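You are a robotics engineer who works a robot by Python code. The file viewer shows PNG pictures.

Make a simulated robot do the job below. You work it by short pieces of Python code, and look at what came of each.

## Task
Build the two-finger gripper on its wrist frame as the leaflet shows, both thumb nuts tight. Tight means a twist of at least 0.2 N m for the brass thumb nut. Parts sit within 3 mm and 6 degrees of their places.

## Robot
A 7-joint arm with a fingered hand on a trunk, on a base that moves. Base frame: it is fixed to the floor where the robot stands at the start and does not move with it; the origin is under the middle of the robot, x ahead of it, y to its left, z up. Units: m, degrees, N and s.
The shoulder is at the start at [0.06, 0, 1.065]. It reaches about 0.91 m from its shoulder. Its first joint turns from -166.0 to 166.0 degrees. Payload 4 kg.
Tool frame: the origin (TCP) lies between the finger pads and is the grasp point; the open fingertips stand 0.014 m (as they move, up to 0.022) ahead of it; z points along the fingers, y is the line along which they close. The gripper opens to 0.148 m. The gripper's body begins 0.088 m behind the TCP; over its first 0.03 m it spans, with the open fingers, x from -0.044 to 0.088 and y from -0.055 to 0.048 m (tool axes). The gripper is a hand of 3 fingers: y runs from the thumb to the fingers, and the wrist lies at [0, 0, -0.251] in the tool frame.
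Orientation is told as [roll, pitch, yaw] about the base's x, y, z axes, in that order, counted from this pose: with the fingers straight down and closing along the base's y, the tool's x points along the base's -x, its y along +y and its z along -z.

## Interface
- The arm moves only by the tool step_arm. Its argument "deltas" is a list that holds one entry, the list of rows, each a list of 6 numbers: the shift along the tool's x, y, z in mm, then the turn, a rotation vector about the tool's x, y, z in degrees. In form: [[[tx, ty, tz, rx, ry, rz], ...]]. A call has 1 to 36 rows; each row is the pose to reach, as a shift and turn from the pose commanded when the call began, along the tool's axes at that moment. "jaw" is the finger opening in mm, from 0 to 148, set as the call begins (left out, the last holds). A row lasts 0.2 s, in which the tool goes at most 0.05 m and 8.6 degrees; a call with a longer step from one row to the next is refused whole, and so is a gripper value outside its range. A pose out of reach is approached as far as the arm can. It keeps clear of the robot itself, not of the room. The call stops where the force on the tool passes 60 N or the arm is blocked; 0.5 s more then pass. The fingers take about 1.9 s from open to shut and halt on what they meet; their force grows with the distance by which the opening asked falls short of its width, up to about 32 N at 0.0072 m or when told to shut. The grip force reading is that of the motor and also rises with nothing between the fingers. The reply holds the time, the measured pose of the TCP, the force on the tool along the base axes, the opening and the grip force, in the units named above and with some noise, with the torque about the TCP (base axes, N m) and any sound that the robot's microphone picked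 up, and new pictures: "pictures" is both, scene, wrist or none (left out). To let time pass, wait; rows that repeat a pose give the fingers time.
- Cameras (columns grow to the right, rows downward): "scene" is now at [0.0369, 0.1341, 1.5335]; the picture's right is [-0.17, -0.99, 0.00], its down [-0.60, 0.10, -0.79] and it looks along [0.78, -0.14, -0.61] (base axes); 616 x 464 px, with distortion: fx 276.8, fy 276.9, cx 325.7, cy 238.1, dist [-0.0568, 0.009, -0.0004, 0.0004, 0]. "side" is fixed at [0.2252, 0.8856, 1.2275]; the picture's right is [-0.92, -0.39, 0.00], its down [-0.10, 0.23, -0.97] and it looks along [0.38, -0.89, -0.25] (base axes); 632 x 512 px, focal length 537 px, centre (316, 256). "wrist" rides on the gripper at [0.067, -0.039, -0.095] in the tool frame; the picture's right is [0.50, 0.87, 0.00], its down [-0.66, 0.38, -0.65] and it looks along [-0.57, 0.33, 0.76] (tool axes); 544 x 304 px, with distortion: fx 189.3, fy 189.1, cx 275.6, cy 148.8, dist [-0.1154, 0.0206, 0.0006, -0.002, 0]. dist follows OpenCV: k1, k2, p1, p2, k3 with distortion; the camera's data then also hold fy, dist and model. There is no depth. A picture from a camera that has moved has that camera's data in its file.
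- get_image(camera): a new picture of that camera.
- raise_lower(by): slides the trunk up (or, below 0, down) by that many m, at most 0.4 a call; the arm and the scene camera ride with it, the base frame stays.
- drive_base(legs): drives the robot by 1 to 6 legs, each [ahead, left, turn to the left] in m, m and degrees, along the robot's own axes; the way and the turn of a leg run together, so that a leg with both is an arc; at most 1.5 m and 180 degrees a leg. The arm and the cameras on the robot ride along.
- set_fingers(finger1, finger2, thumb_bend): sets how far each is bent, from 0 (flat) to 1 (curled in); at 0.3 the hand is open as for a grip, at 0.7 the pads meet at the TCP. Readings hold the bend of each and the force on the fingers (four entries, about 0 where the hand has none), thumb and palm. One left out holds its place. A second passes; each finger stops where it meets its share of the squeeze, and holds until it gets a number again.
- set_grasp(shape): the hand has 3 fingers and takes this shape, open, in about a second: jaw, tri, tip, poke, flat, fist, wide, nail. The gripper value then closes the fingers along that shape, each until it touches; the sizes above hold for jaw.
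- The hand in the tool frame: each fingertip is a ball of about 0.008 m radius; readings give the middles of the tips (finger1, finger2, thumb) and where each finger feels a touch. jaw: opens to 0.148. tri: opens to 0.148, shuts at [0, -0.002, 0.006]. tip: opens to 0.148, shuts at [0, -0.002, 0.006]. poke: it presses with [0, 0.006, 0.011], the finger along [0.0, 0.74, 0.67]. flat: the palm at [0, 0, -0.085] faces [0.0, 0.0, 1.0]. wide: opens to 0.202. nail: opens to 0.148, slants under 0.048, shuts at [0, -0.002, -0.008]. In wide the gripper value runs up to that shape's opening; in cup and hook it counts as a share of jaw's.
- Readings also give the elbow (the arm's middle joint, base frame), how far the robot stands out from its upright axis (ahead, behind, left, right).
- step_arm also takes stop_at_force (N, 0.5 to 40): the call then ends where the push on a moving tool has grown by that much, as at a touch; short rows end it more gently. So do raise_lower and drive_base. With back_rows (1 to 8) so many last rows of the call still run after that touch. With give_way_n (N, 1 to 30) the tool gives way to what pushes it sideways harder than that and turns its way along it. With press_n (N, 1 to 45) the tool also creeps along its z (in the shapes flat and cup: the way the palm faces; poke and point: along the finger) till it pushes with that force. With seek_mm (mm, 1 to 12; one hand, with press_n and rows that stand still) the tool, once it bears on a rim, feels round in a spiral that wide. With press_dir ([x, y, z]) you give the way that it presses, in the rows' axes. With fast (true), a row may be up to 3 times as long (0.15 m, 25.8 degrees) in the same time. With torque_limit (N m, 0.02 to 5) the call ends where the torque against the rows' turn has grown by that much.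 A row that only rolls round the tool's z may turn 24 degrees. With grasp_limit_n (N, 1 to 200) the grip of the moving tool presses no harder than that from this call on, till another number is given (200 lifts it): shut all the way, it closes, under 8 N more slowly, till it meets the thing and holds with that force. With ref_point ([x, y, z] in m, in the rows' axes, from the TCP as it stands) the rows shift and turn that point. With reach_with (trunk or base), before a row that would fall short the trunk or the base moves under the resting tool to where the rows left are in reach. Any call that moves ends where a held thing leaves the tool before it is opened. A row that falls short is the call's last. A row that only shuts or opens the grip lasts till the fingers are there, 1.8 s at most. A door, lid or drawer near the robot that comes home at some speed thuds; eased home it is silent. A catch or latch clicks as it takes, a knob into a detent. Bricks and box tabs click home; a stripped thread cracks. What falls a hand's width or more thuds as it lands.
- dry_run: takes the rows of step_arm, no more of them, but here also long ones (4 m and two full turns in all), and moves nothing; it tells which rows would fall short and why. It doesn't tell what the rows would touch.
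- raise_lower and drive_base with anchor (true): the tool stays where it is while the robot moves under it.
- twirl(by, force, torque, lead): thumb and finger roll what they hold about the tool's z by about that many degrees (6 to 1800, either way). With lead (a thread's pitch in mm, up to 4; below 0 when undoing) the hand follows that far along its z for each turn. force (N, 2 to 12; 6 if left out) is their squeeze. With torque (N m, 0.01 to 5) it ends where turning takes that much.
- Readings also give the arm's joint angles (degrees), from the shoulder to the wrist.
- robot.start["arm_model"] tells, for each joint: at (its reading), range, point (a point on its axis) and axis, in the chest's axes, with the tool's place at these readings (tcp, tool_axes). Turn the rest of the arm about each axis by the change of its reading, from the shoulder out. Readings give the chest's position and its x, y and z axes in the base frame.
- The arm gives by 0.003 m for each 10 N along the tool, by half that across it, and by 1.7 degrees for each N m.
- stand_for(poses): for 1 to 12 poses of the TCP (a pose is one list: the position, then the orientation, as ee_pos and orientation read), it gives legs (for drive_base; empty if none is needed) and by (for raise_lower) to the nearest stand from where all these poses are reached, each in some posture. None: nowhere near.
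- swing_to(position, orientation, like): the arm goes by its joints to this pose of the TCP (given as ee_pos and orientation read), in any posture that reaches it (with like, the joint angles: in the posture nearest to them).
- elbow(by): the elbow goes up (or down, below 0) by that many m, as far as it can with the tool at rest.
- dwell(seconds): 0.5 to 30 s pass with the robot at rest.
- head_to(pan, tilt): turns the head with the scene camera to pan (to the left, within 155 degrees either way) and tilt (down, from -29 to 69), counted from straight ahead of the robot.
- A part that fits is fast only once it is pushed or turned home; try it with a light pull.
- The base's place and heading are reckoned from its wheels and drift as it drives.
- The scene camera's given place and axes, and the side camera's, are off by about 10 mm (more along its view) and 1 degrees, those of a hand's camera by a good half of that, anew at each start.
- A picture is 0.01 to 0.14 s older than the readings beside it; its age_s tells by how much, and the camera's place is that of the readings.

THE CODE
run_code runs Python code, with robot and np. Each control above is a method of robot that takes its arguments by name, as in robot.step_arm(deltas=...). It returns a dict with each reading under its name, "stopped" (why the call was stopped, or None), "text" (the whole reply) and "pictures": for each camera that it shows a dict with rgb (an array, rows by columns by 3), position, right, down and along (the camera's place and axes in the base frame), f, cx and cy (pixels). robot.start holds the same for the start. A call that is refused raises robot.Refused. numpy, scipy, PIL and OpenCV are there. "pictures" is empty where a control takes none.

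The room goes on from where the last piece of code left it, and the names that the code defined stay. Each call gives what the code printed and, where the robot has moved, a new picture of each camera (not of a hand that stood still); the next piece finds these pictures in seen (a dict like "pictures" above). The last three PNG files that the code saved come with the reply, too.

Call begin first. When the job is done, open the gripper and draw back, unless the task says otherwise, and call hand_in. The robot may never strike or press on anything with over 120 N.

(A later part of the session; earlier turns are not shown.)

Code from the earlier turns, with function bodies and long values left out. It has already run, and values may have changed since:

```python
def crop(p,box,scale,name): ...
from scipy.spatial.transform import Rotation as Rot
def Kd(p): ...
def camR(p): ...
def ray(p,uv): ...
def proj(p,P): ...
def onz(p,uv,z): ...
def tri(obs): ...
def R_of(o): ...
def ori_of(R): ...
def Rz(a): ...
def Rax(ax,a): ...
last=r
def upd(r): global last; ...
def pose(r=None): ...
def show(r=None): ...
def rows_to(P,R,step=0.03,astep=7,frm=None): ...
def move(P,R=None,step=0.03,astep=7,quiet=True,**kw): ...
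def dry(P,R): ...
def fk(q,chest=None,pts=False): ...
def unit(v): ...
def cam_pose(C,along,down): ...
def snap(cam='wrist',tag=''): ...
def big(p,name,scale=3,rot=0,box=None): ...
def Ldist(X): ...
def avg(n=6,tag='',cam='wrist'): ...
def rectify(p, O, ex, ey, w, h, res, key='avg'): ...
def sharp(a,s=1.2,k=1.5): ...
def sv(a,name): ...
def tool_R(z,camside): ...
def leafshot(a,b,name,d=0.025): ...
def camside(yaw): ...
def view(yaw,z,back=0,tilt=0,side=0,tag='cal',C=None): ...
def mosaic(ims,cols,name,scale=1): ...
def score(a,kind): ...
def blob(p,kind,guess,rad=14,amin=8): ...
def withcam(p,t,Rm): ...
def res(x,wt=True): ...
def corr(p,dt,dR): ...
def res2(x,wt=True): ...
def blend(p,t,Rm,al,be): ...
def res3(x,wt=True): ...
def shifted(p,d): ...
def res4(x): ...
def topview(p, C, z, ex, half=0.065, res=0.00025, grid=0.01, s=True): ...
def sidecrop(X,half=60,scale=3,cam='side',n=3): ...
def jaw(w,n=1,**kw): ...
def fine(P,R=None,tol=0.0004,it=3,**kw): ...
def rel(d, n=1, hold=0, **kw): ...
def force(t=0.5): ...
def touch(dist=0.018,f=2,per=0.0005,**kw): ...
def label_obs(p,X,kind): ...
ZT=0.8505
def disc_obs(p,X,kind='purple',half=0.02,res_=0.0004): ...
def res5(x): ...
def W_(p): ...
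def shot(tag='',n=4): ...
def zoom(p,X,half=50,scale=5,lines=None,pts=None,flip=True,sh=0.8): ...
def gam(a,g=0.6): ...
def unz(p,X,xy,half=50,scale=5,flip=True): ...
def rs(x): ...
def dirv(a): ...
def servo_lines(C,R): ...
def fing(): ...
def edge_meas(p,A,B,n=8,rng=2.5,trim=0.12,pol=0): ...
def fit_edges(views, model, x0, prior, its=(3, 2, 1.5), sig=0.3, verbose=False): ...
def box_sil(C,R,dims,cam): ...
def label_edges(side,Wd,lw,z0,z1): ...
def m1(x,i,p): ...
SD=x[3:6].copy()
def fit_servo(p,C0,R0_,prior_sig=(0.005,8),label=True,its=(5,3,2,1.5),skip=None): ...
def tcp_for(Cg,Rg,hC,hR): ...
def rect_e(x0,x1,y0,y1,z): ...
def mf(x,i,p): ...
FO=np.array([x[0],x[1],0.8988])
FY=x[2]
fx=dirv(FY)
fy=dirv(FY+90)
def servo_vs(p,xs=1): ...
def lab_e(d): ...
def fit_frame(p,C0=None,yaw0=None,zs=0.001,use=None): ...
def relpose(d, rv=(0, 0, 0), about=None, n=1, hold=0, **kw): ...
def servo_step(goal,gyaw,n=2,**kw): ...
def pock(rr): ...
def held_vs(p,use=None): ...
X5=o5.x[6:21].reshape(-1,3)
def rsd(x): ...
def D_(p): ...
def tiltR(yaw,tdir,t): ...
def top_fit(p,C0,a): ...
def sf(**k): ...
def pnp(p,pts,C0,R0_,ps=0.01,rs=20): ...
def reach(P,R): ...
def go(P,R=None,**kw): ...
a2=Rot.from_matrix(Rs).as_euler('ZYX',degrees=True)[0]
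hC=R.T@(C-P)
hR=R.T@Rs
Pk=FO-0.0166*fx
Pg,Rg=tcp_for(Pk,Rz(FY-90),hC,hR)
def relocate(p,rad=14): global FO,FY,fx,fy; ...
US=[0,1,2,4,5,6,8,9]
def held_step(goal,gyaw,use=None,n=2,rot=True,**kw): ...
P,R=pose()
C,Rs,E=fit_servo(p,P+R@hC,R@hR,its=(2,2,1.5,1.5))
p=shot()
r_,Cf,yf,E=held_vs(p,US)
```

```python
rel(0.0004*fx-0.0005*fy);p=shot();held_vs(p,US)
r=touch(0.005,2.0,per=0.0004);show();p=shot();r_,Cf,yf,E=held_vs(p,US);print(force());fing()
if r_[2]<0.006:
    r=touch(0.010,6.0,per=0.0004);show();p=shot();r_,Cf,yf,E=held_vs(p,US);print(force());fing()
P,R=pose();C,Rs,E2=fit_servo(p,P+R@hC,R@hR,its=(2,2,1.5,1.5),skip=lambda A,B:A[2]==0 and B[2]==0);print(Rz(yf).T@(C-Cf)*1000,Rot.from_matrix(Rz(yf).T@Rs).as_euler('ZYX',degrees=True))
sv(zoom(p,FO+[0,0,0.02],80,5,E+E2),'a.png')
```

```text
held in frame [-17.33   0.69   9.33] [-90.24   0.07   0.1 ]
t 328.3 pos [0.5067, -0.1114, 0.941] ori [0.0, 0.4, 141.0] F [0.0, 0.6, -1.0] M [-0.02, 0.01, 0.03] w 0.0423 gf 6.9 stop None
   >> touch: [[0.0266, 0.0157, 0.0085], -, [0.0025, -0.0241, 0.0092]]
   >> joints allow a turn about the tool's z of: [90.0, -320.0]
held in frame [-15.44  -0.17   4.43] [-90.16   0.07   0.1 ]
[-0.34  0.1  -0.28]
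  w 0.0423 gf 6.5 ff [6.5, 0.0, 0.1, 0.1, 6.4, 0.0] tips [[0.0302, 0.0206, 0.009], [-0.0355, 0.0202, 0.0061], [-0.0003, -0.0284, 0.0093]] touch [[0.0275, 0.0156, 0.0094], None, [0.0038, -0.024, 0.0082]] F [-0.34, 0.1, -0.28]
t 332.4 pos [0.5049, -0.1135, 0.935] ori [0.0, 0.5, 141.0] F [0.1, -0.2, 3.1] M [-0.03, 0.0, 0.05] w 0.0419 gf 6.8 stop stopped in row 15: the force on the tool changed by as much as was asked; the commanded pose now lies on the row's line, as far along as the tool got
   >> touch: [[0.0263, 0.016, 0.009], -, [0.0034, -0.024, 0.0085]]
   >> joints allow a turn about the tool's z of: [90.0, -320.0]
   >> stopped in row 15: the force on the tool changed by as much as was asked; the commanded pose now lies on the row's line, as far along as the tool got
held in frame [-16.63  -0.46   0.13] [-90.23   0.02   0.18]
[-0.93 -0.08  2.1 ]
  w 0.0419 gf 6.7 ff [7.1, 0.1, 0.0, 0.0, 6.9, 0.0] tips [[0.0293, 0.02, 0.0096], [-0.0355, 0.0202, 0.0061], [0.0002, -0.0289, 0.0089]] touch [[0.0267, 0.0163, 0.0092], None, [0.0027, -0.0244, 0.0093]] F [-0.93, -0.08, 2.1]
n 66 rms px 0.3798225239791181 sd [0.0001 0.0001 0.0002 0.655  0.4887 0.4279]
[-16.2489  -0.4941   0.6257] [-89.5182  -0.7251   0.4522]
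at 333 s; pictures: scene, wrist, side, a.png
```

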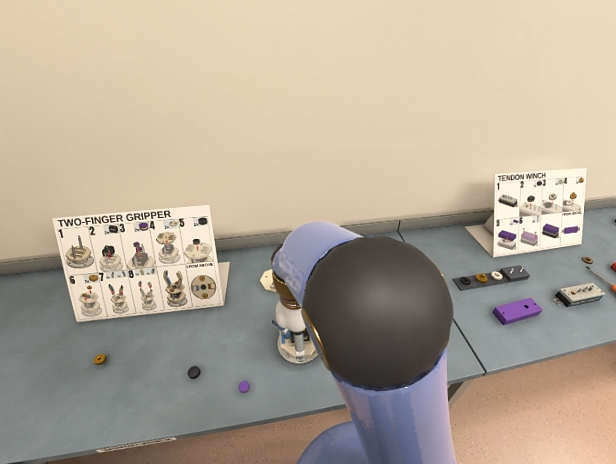

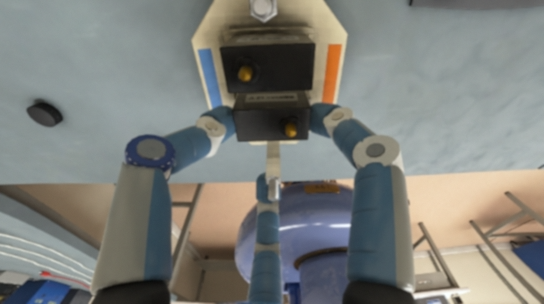

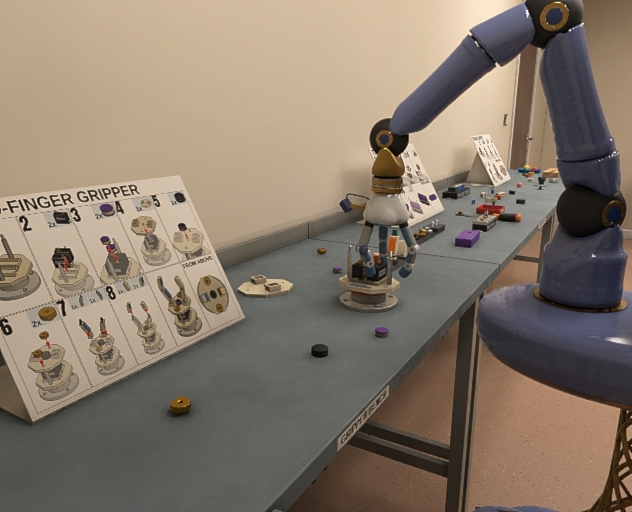

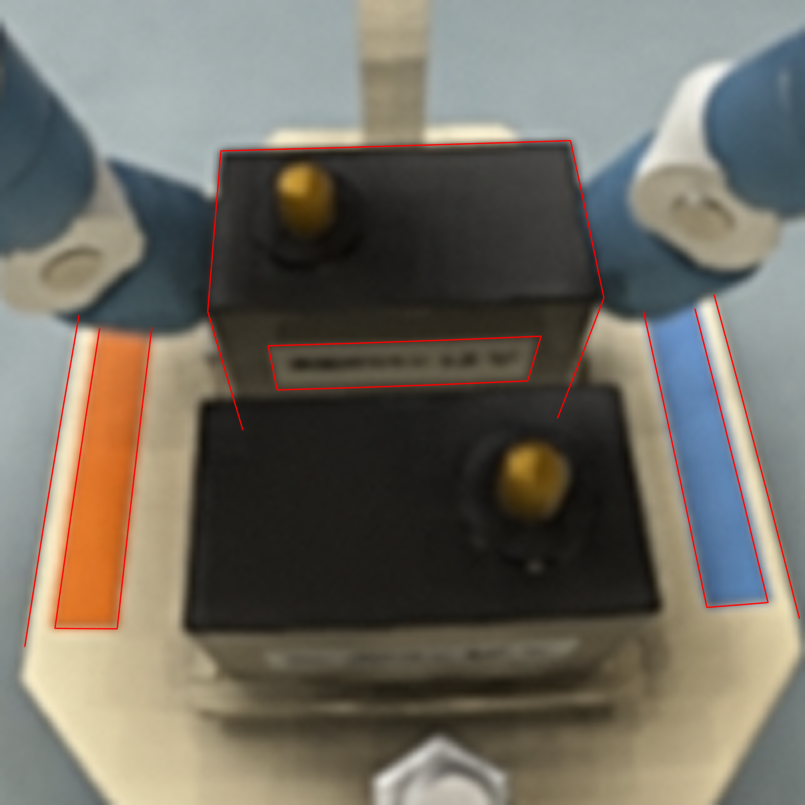

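```python
rel([0,0,0.0005]);upd(robot.set_fingers(finger1=0.5,thumb_bend=0.5));fing()
rel([0,0,0.085],10,stop_at_force=4);show()
upd(robot.set_grasp(shape='jaw'));jaw(110)
V2=[]
for yaw in(-217,-127,-37):
    c=camside(yaw);go([FO[0]+0.01*c[0],FO[1]+0.01*c[1],1.005],[0,0,yaw]);p=shot();Cf,yf,E=fit_frame(p)
    q=dict(p);q['position']=p['position']+(FO-Cf);V2.append(q);print((Cf-FO)*1000,yf-FY)
mosaic([gam(zoom(p,FO+[0,0,0.04],65,4),0.7) for p in V2],3,'a.png')
```

```text
w 0.0643 gf 0.1 ff [0.0, 0.0, 0.0, 0.0, 0.0, 0.0] tips [[0.0392, 0.0233, 0.0063], [-0.0355, 0.0202, 0.0061], [-0.0006, -0.0456, 0.0059]] touch None F [-0.13, 0.03, 0.42]
t 338.8 pos [0.505, -0.112, 1.0206] ori [0.0, 0.4, 140.9] F [-0.4, -0.2, -0.7] M [0.0, -0.03, 0.0] w 0.0637 gf 0.0 stop None
   >> joints allow a turn about the tool's z of: [40.0, -310.0]
[-0.8638  0.8743  0.3225] -0.17535585604588277
[ 0.3302  0.5605 -0.9872] 0.28403229887557124
[ 0.1777  1.1741 -1.2058] 0.6616735362405581
at 348 s; pictures: scene, wrist, side, a.png
```

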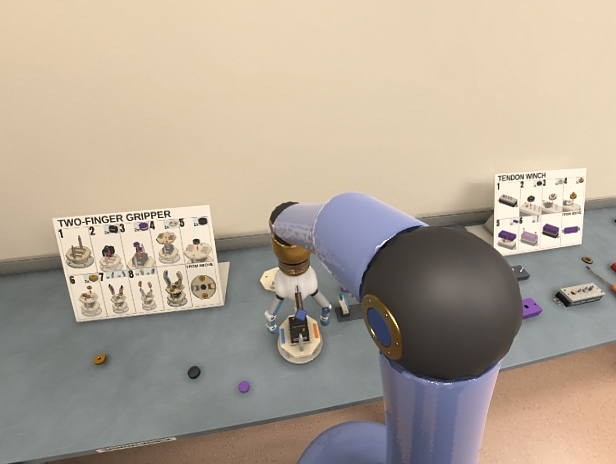

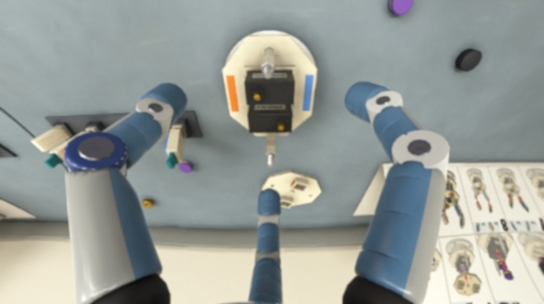

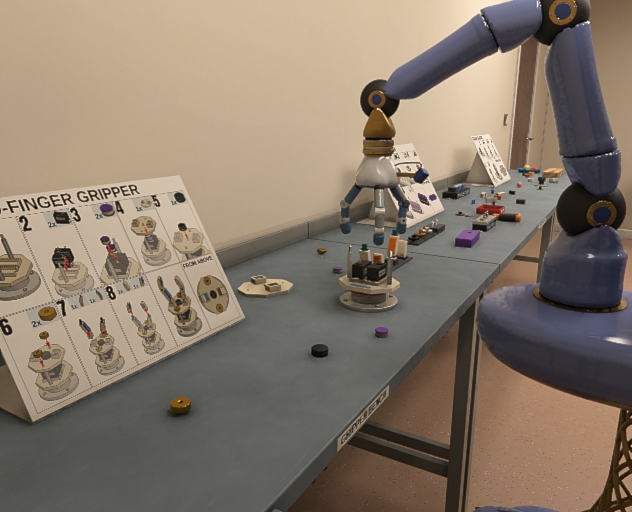

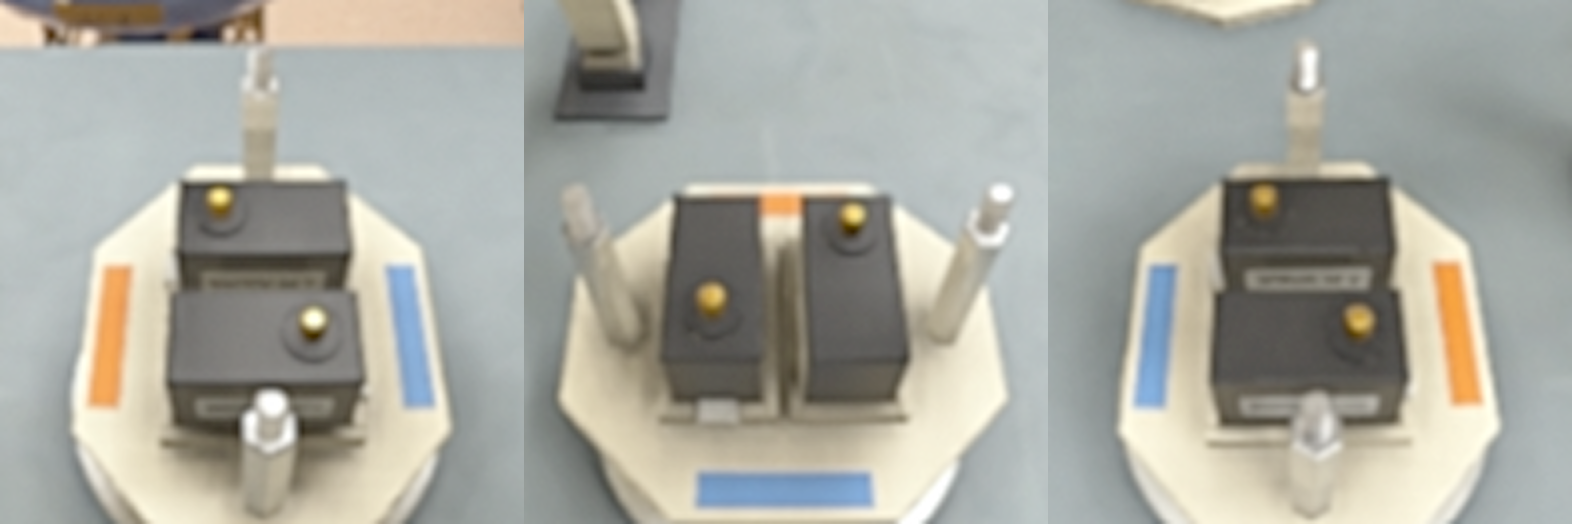

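```python
Zc=FO+[0,0,0.04]
def tf(cl):
    X,e=tri([(p,unz(p,Zc,(xy[0]-524*i,xy[1]),65,4)) for i,(p,xy) in enumerate(zip(V2,cl))]);return np.round(Rz(FY).T@(X-FO)*1000,2),e
print('far spline',tf([(313,320),(711,297),(1264,196)]))
print('near spline',tf([(220,200),(853,215),(1359,318)]))
print('far post top',tf([(272,403),(574,194),(1306,50)]))
print('near post top',tf([(260,55),(1001,194),(1318,403)]))
print('far post sh',tf([(271,432),(586,228),(1305,83)]))
print('near post sh',tf([(260,88),(989,229),(1316,434)]))
p=V2[2];c=blob(p,'purple',proj(p,X5[2]),20)
Sp=X5[2].copy();jaw(70)
V3=[]
go([Sp[0],Sp[1]+0.02,1.0],[0,0,-37])
for yaw in(-37,-130):
    go([Sp[0],Sp[1],0.90],[0,0,yaw]);V3.append(shot())
mosaic([gam(zoom(p,Sp,35,8),0.7) for p in V3],2,'a.png')
print([disc_obs(p,Sp) for p in V3])
```

```text
far spline (array([16.58, 10.9 , 43.11]), [array([-0.1, -0.1]), array([-0.1,  0. ]), array([-0.1,  0. ])])
near spline (array([-16.54, -10.74,  43.12]), [array([0.3, 0.4]), array([ 0.4, -0.2]), array([ 0.2, -0.2])])
far post top (array([44.3 ,  0.09, 67.55]), [array([-0.2, -0.2]), array([-0.6, -0.5]), array([-0.4,  0.5])])
near post top (array([-44.49,  -0.46,  67.07]), [array([0.1, 0.7]), array([ 1. , -0.3]), array([ 0. , -0.5])])
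far post sh (array([44.84,  0.23, 54.28]), [array([-0. ,  0.4]), array([ 0.2, -0.4]), array([-0.3,  0.1])])
near post sh (array([-45.48,  -0.3 ,  53.37]), [array([0.3, 0.4]), array([ 0.5, -0.2]), array([ 0.2, -0.2])])
[(array([0.4644, 0.034 , 0.8608]), np.float64(0.023587173452270127)), (array([0.4618, 0.0343, 0.8608]), np.float64(0.02333972593711186))]
at 356 s; pictures: scene, wrist, side, a.png
```

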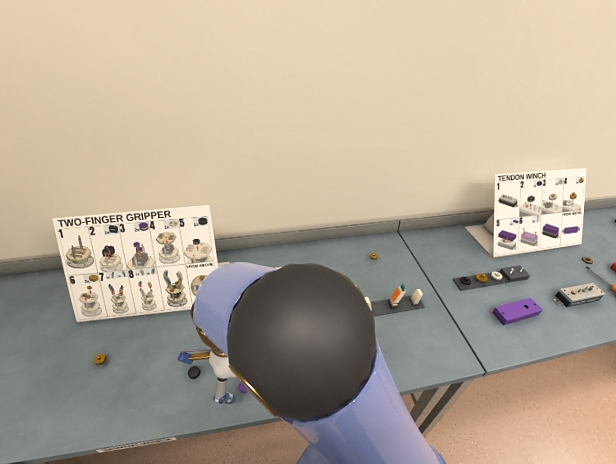

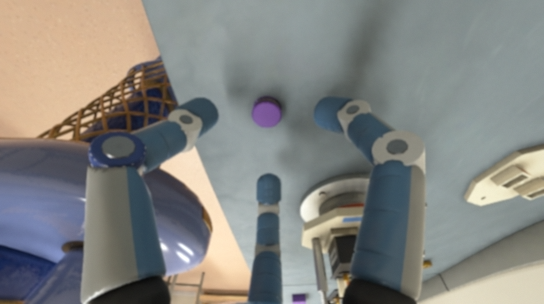

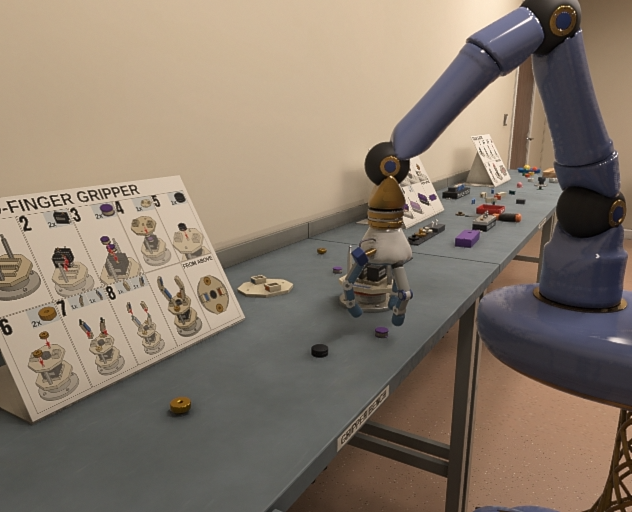

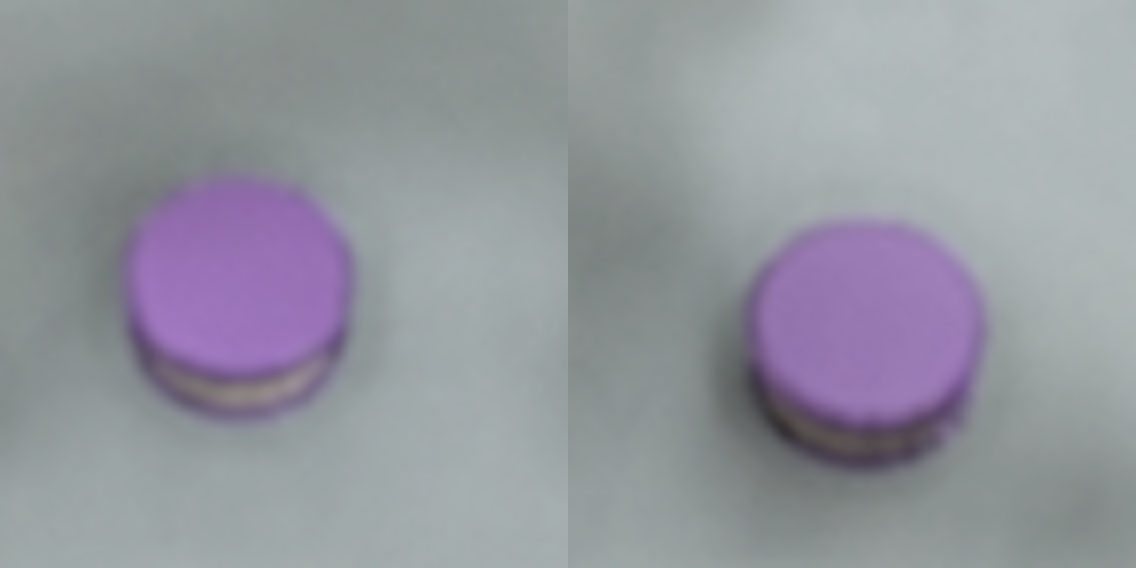

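```python
def circ_e(C,r,R=np.eye(3),a0=0,a1=360,n=12):
    a=np.radians(np.linspace(a0,a1,n+1));k=1/np.cos((a[1]-a[0])/2)**0.6
    P=[C+R@np.array([np.cos(t),np.sin(t),0])*r*k for t in a];return [(P[i],P[i+1]) for i in range(n)]
def cam_az(p,C): d=p['position']-C;return np.degrees(np.arctan2(d[1],d[0]))
def cyl_e(p,C,r,h,R=np.eye(3),far=100,near=55,topnear=False):
    # C: bottom centre ; far arc of top, near arc of bottom
    d=R.T@(p['position']-C);az=np.degrees(np.arctan2(d[1],d[0]))
    E=circ_e(C+R@[0,0,h],r,R,az+180-far,az+180+far,10)+circ_e(C,r,R,az-near,az+near,6)
    if topnear: E+=circ_e(C+R@[0,0,h],r,R,az-topnear,az+topnear,6)
    return E
def msp(x,i,p): return cyl_e(p,np.array([x[0],x[1],ZT])+x[4+3*i:7+3*i],x[2],x[3])
x=fit_edges(V3,msp,[0.4631,0.034,0.012,0.0115]+[0]*6,lambda x:x[4:]/0.0008,verbose=True);print(x)
z0=[gam(zoom(p,Sp,35,7,msp(x,i,p)),0.7) for i,p in enumerate(V3)]
SPR,SPH=x[2],x[3];Sp=np.array([x[0],x[1],ZT])
def fit_cyl(p,C0,r,h,R0_=np.eye(3),zs=0.001,ts=0.01,its=(4,2,1.5),xs=0.005,**k):
    def PR(x): return C0+x[:3],Rot.from_rotvec([x[3],x[4],0],degrees=True).as_matrix()@R0_
    def m(x,i,p): C,R=PR(x);return cyl_e(p,C,r,h,R,**k)
    x=fit_edges([p],m,np.zeros(5),lambda x:np.r_[x[:2]/xs,x[2]/zs,x[3:]/ts],its=its)
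    return PR(x)+(m(x,0,p),)
jaw(44);go([Sp[0],Sp[1],0.876],[0,0,-121],step=0.01)
p=shot();C,_,E=fit_cyl(p,Sp,SPR,SPH);P,R=pose();print(C,C-P)
rel([C[0]-P[0],C[1]-P[1],-0.004],2)
r=touch(0.012,2,per=0.0005);show();p=shot();P,R=pose();C,_,E=fit_cyl(p,np.array([P[0],P[1],P[2]-0.0148]),SPR,SPH,zs=0.0003);print(C,C-P)
mosaic(z0+[gam(zoom(p,C,35,7,E),0.7)],3,'a.png')
```

```text
n 101 rms px 0.32655344482038107 sd [0.0012 0.0006 0.0001 0.0005 0.0012 0.0006 0.0007 0.0012 0.0006 0.0006]
[ 0.4629  0.0339  0.0117  0.0111  0.0011 -0.0002  0.0005 -0.0011  0.0002
 -0.0001]
[0.4628 0.033  0.8506] [ 0.0002  0.0007 -0.0267]
t 362.6 pos [0.464, 0.0342, 0.8658] ori [0.0, 0.0, -121.1] F [-0.4, -0.1, 0.8] M [-0.02, 0.0, 0.0] w 0.0451 gf 0.1 stop stopped in row 16: the force on the tool changed by as much as was asked; the commanded pose now lies on the row's line, as far along as the tool got
   >> touch: [-, [-0.0238, 0.0151, 0.0158], -]
   >> joints allow a turn about the tool's z of: [160.0, -290.0]
   >> stopped in row 16: the force on the tool changed by as much as was asked; the commanded pose now lies on the row's line, as far along as the tool got
[0.4634 0.0338 0.8511] [-0.0006 -0.0004 -0.0147]
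at 363 s; pictures: scene, wrist, side, a.png
```

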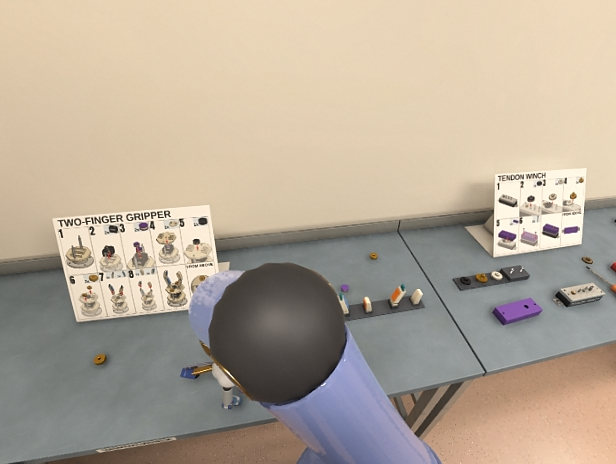

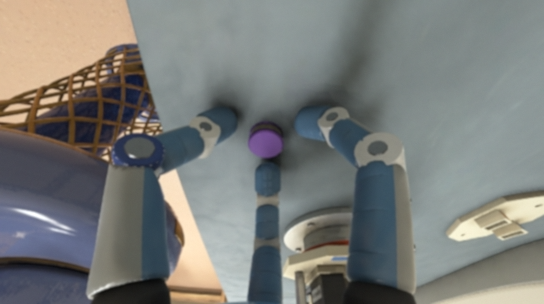

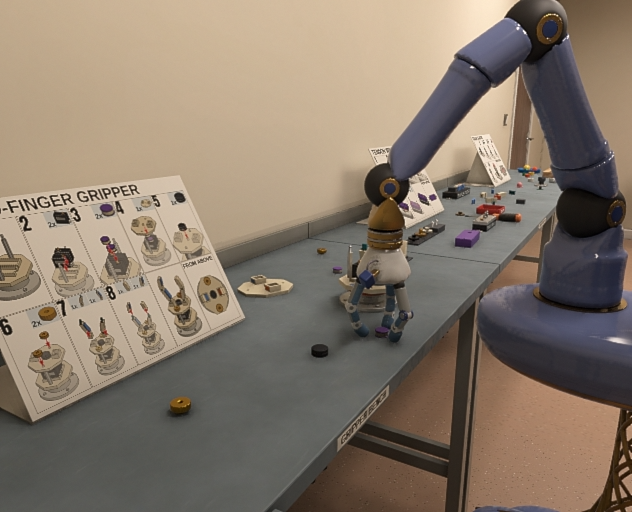

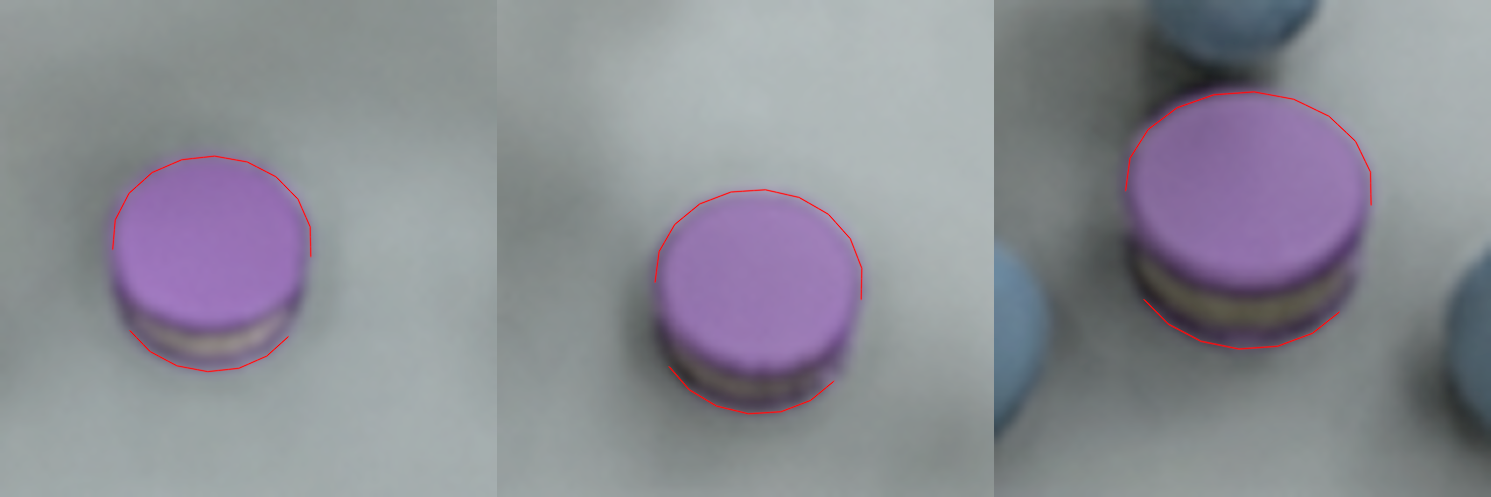

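```python
rel([0,0,0.0004]);jaw(30,1,grasp_limit_n=10);jaw(0,2);upd(robot.dwell(seconds=0.5));fing();show()
rel([0,0,0.01],4);rel([0,0,0.03],3);upd(robot.dwell(seconds=0.5));fing()
p=shot();P,R=pose();C,Rs,E=fit_cyl(p,P+R@[0,0,0.0148],SPR,SPH,zs=0.002,ts=3,far=95,near=40);print(R.T@(C-P),Rot.from_matrix(Rs).as_rotvec(degrees=True))
mosaic([gam(zoom(p,C,40,7,E),0.7),gam(zoom(D_(avg(4,cam='side')),C,31,9,sh=0))],2,'a.png')
```

```text
w 0.0203 gf 9.5 ff [9.8, 8.3, 0.0, 0.0, 8.9, 0.1] tips [[0.0151, 0.0089, 0.0058], [-0.0152, 0.0082, 0.0046], [-0.0003, -0.0166, 0.005]] touch [[0.0105, 0.0059, 0.0071], [-0.0097, 0.0051, 0.0048], [0.0016, -0.0119, 0.005]] F [0.55, 0.35, 1.2]
t 365.6 pos [0.4641, 0.0343, 0.8659] ori [0.0, 0.0, -121.1] F [0.55, 0.35, 1.2] M [0.04, -0.02, 0.0] w 0.0203 gf 9.5 stop None
   >> touch: [[0.0105, 0.0059, 0.0071], [-0.0097, 0.0051, 0.0048], [0.0016, -0.0119, 0.005]]
  w 0.0206 gf 6.9 ff [6.1, 5.1, 0.0, 0.1, 6.1, 0.0] tips [[0.0152, 0.0082, 0.0061], [-0.0148, 0.0083, 0.0048], [0.0, -0.0179, 0.0045]] touch [[0.01, 0.0054, 0.0051], [-0.0113, 0.0058, 0.0048], [-0.002, -0.0116, 0.0045]] F [0.1, -0.26, -0.1]
[-0.0013  0.0007  0.014 ] [-1.4698 -0.4505  0.    ]
at 368 s; pictures: scene, wrist, side, a.png
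```

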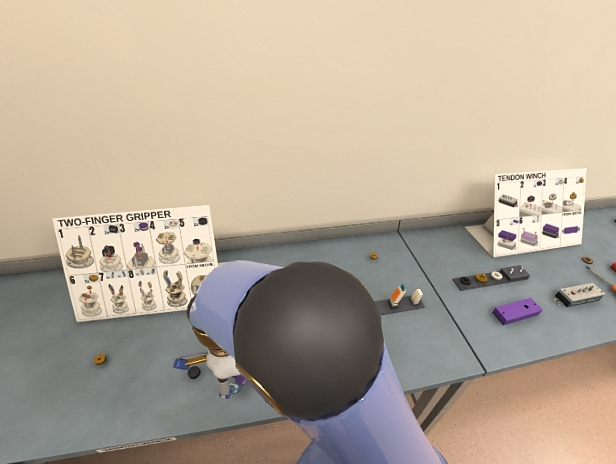

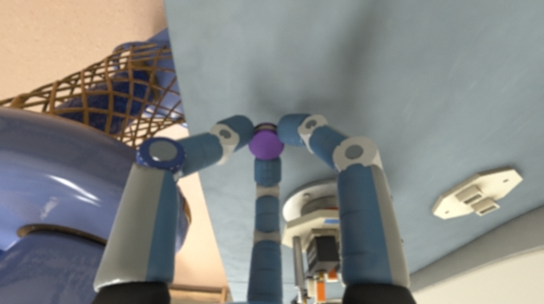

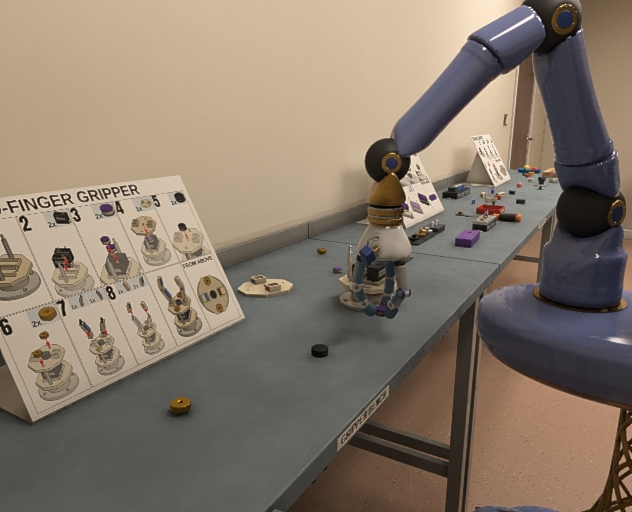

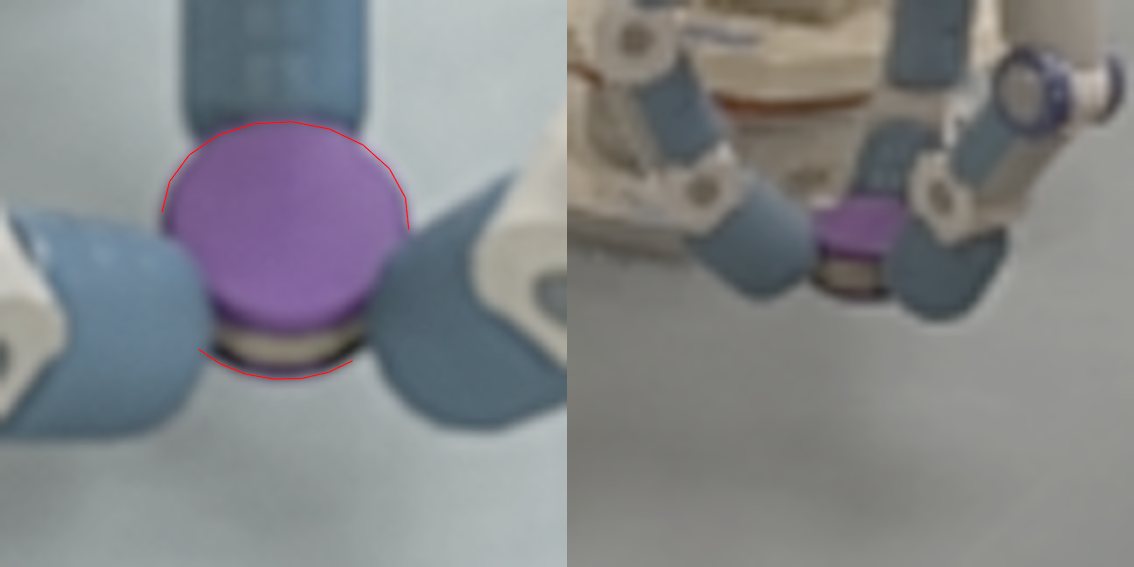

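```python
hC=np.array([-0.001,0.0005,0.0136]);hR=R.T@np.eye(3)
def FW(x,y,z): return FO+x*fx+y*fy+np.array([0,0,z])
SPL=np.array([0.01658,0.0109,0.0431])
Rg=R_of([0,0,FY+96-210]);Pg=FW(*SPL)-Rg@hC
P,R=pose();go([P[0],P[1],1.0],R,step=0.02);go([Pg[0],Pg[1],1.0],Rg,step=0.02)
go(Pg+[0,0,0.02],Rg,step=0.008,stop_at_force=2);show()
p=shot();Cf,yf,E=fit_frame(p,use=[0,1,2,3,8]);print((Cf-FO)*1000,yf-FY)
def servo_top(Cf,yf,s_): return [(Cf+Rz(yf)@A,Cf+Rz(yf)@B) for A,B in rect_e(s_*0.01656-SD[1]/2,s_*0.01656+SD[1]/2,-SD[0]/2,SD[0]/2,SD[2])]
sv(gam(zoom(p,FW(*SPL),70,6,E+servo_top(Cf,yf,1)+servo_top(Cf,yf,-1)+circ_e(Cf+Rz(yf)@SPL,0.003)),0.7),'a.png')
```

```text
t 373.3 pos [0.5549, -0.1116, 0.9748] ori [-0.1, -0.1, -121.1] F [0.0, 0.3, -0.6] M [0.02, 0.04, 0.02] w 0.0215 gf 6.9 stop None
   >> touch: [[0.0102, 0.0043, 0.0043], [-0.0103, 0.0048, 0.0041], [-0.0017, -0.0117, 0.005]]
   >> joints allow a turn about the tool's z of: [180.0, -220.0]
[ 0.3381  1.6676 -0.4501] -0.07468998971589258
at 373 s; pictures: scene, wrist, side, a.png
```

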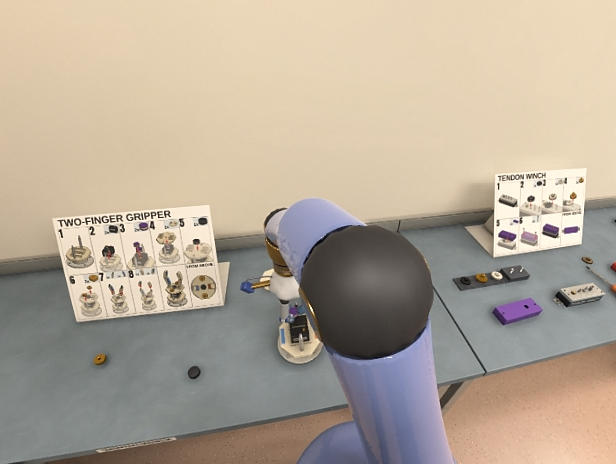

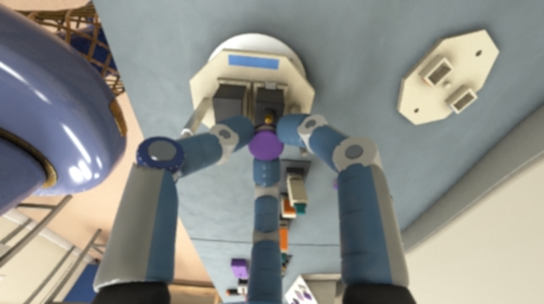

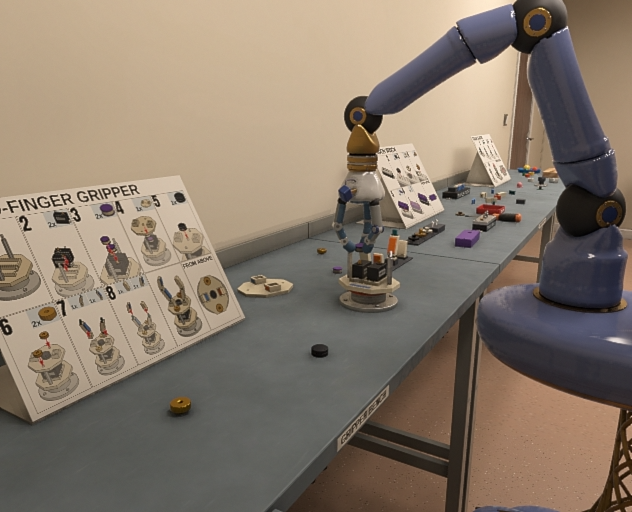

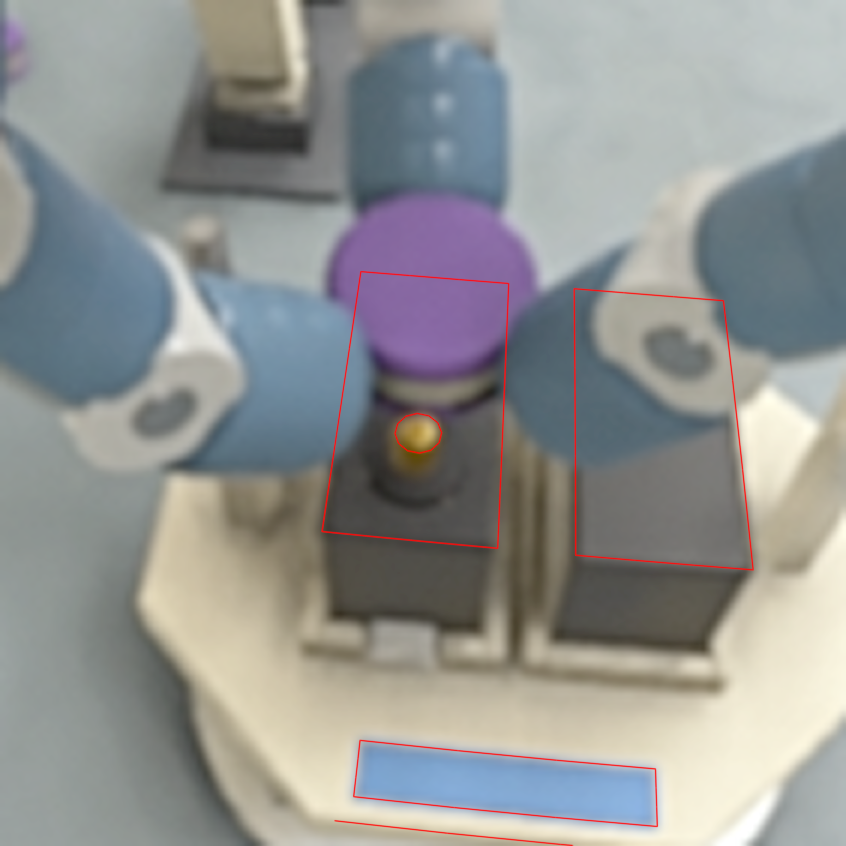

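```python
def held_vs(p,use=None):
    P,R=p['tcp'];Cf,yf,E=fit_frame(p,use=use);r_=Rz(yf).T@(P+R@hC-Cf)
    print('held in frame',np.round(r_*1000,2),'tcp',np.round(Rz(FY).T@(P+R@hC-FO)*1000,1));return r_,Cf,yf,E
UB=[0,1,2,3,8]
held_step(SPL+[0,0,0.006],0,UB,n=5,rot=False,stop_at_force=2)
held_step(SPL+[0,0,0.002],0,UB,n=3,rot=False,stop_at_force=2)
p=shot();r_,Cf,yf,E=held_vs(p,UB)
if np.linalg.norm((r_-SPL)[:2])>0.0006:
    d=Rz(yf)@(SPL-r_);d[2]=0;rel(0.8*d);p=shot();r_,Cf,yf,E=held_vs(p,UB)
r=touch(0.008,2,per=0.0004);show();p=shot();r_,Cf,yf,E=held_vs(p,UB);print(force());fing()
sv(gam(zoom(p,FW(*SPL),70,6,E+servo_top(Cf,yf,1)),0.7),'a.png')
```

```text
held in frame [16.25  9.96 62.83] tcp [16.4 11.6 62.4]
held in frame [17.32  9.46 49.71] tcp [18.5 11.6 49. ]
held in frame [16.85  9.68 44.96] tcp [17.1 11.1 44. ]
held in frame [16.14 12.04 44.04] tcp [16.7 13.  43.8]
t 380.5 pos [0.5547, -0.1098, 0.9492] ori [0.0, 0.0, -121.1] F [0.7, -1.0, 0.9] M [-0.02, 0.02, -0.03] w 0.0212 gf 6.6 stop None
   >> touch: [[0.0095, 0.006, 0.0047], [-0.0121, 0.0058, 0.0051], [-0.0016, -0.0127, 0.0052]]
   >> joints allow a turn about the tool's z of: [180.0, -220.0]
held in frame [15.51 11.89 36.79] tcp [16.  13.4 36.8]
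[ 0.54 -0.61  0.24]
  w 0.0209 gf 6.5 ff [5.4, 5.9, 0.0, 0.0, 6.2, 0.1] tips [[0.0155, 0.0072, 0.0051], [-0.0153, 0.0087, 0.0042], [0.0005, -0.017, 0.0054]] touch [[0.0113, 0.004, 0.0042], [-0.0109, 0.0063, 0.0047], [-0.0011, -0.0121, 0.0047]] F [0.54, -0.61, 0.24]
at 381 s; pictures: scene, wrist, side, a.png
```

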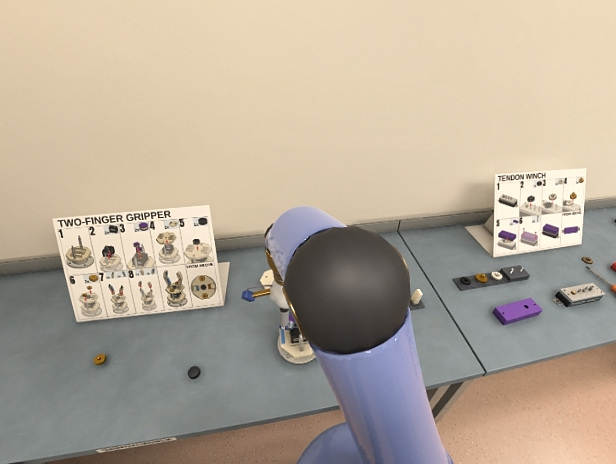

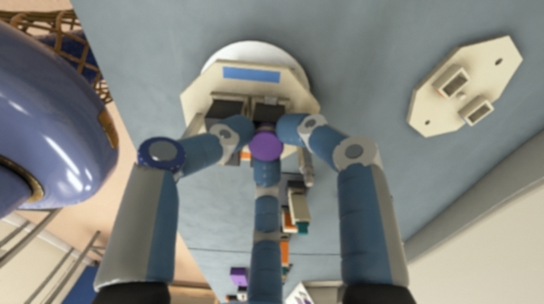

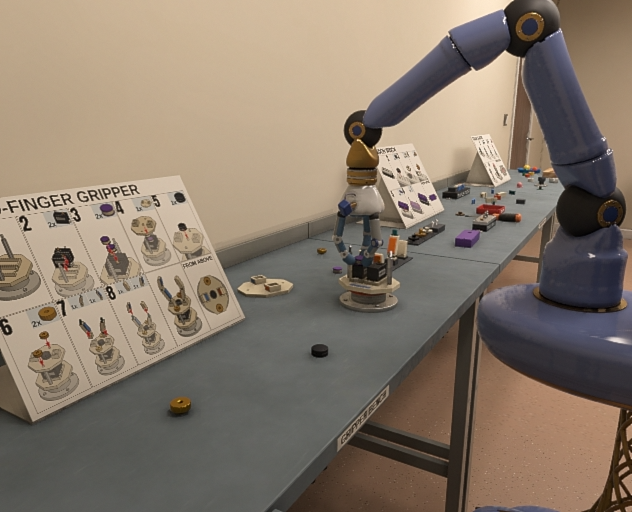

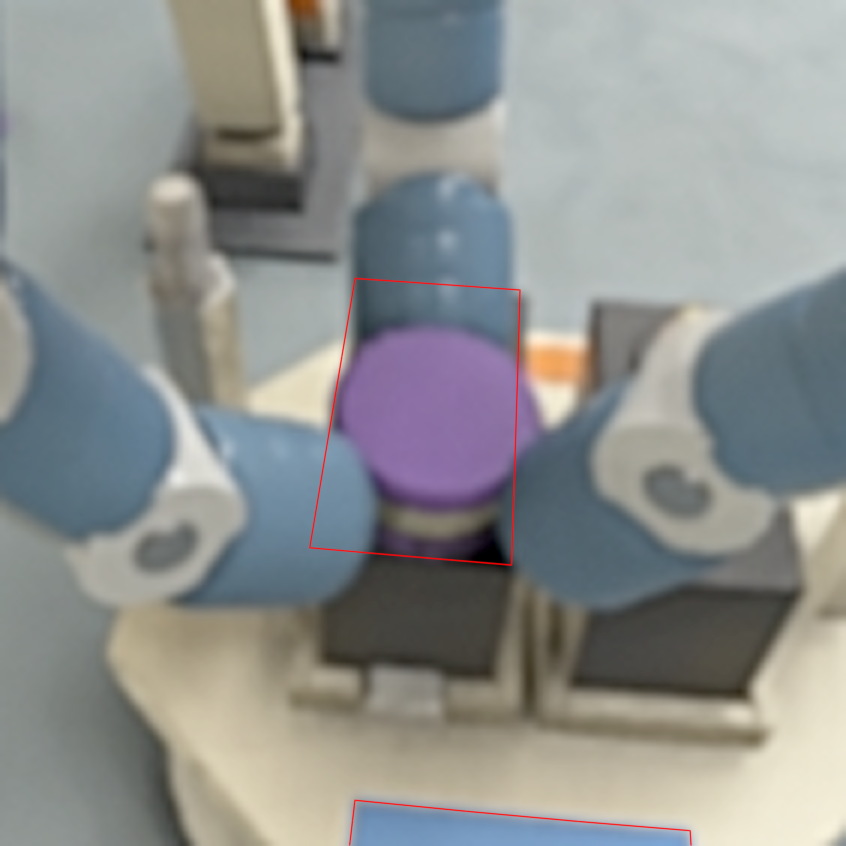

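```python
rel(0.0005*fx-0.0005*fy)
r=touch(0.005,7,per=0.0004);show();p=shot();r_,Cf,yf,E=held_vs(p,UB);print(force());fing()
rel([0,0,0.0004]);jaw(32,1);fing();rel([0,0,0.012],4,stop_at_force=3);show()
p=shot();Cf,yf,E=fit_frame(p,use=UB);C,_,E2=fit_cyl(p,Cf+Rz(yf)@[SPL[0],SPL[1],0.0365],SPR,SPH,zs=0.003,xs=0.0005,near=35);print(Rz(yf).T@(C-Cf)*1000)
z0=gam(zoom(p,FW(*SPL),60,6,E+E2+servo_top(Cf,yf,1)),0.7)
rel([0,0,0.06],6,stop_at_force=3)
mosaic([z0,gam(zoom(D_(avg(6,cam='side')),FW(0,0,0.03),60,6,sh=0.3))],2,'a.png')
```

```text
t 384.2 pos [0.5563, -0.1112, 0.9492] ori [0.0, -0.1, -121.1] F [1.3, -0.2, 1.9] M [-0.07, -0.01, -0.03] w 0.0207 gf 10.1 stop stopped in row 11: the force on the tool changed by as much as was asked; the commanded pose now lies on the row's line, as far along as the tool got
   >> touch: [[0.0103, 0.005, 0.0032], [-0.0104, 0.006, 0.006], [-0.0008, -0.0114, 0.0028]]
   >> joints allow a turn about the tool's z of: [180.0, -220.0]
   >> stopped in row 11: the force on the tool changed by as much as was asked; the commanded pose now lies on the row's line, as far along as the tool got
held in frame [16.36 10.93 35.93] tcp [17.7 12.2 36.8]
[ 0.75 -0.06  1.95]
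  w 0.0206 gf 10.0 ff [7.3, 10.9, 0.0, 0.0, 8.9, 0.1] tips [[0.0136, 0.0069, 0.0049], [-0.0149, 0.0078, 0.005], [0.0001, -0.0161, 0.0056]] touch [[0.0103, 0.0045, 0.0033], [-0.0112, 0.0065, 0.0055], [-0.0008, -0.0107, 0.0034]] F [0.75, -0.06, 1.95]
  w 0.0334 gf 0.0 ff [0.0, 1.7, 0.1, 0.1, 0.1, 0.1] tips [[0.0185, 0.0101, 0.0048], [-0.0196, 0.01, 0.0054], [-0.0004, -0.0217, 0.0055]] touch [None, [-0.0157, 0.0123, 0.0136], None] F [0.6, 0.7, 2.01]
t 387.5 pos [0.5549, -0.1094, 0.9604] ori [0.0, 0.0, -121.1] F [0.5, -0.7, -0.4] M [0.03, -0.01, 0.04] w 0.0334 gf 0.0 stop None
   >> joints allow a turn about the tool's z of: [180.0, -220.0]
[16.4263  5.0475 31.0522]
at 390 s; pictures: scene, wrist, side, a.png
```

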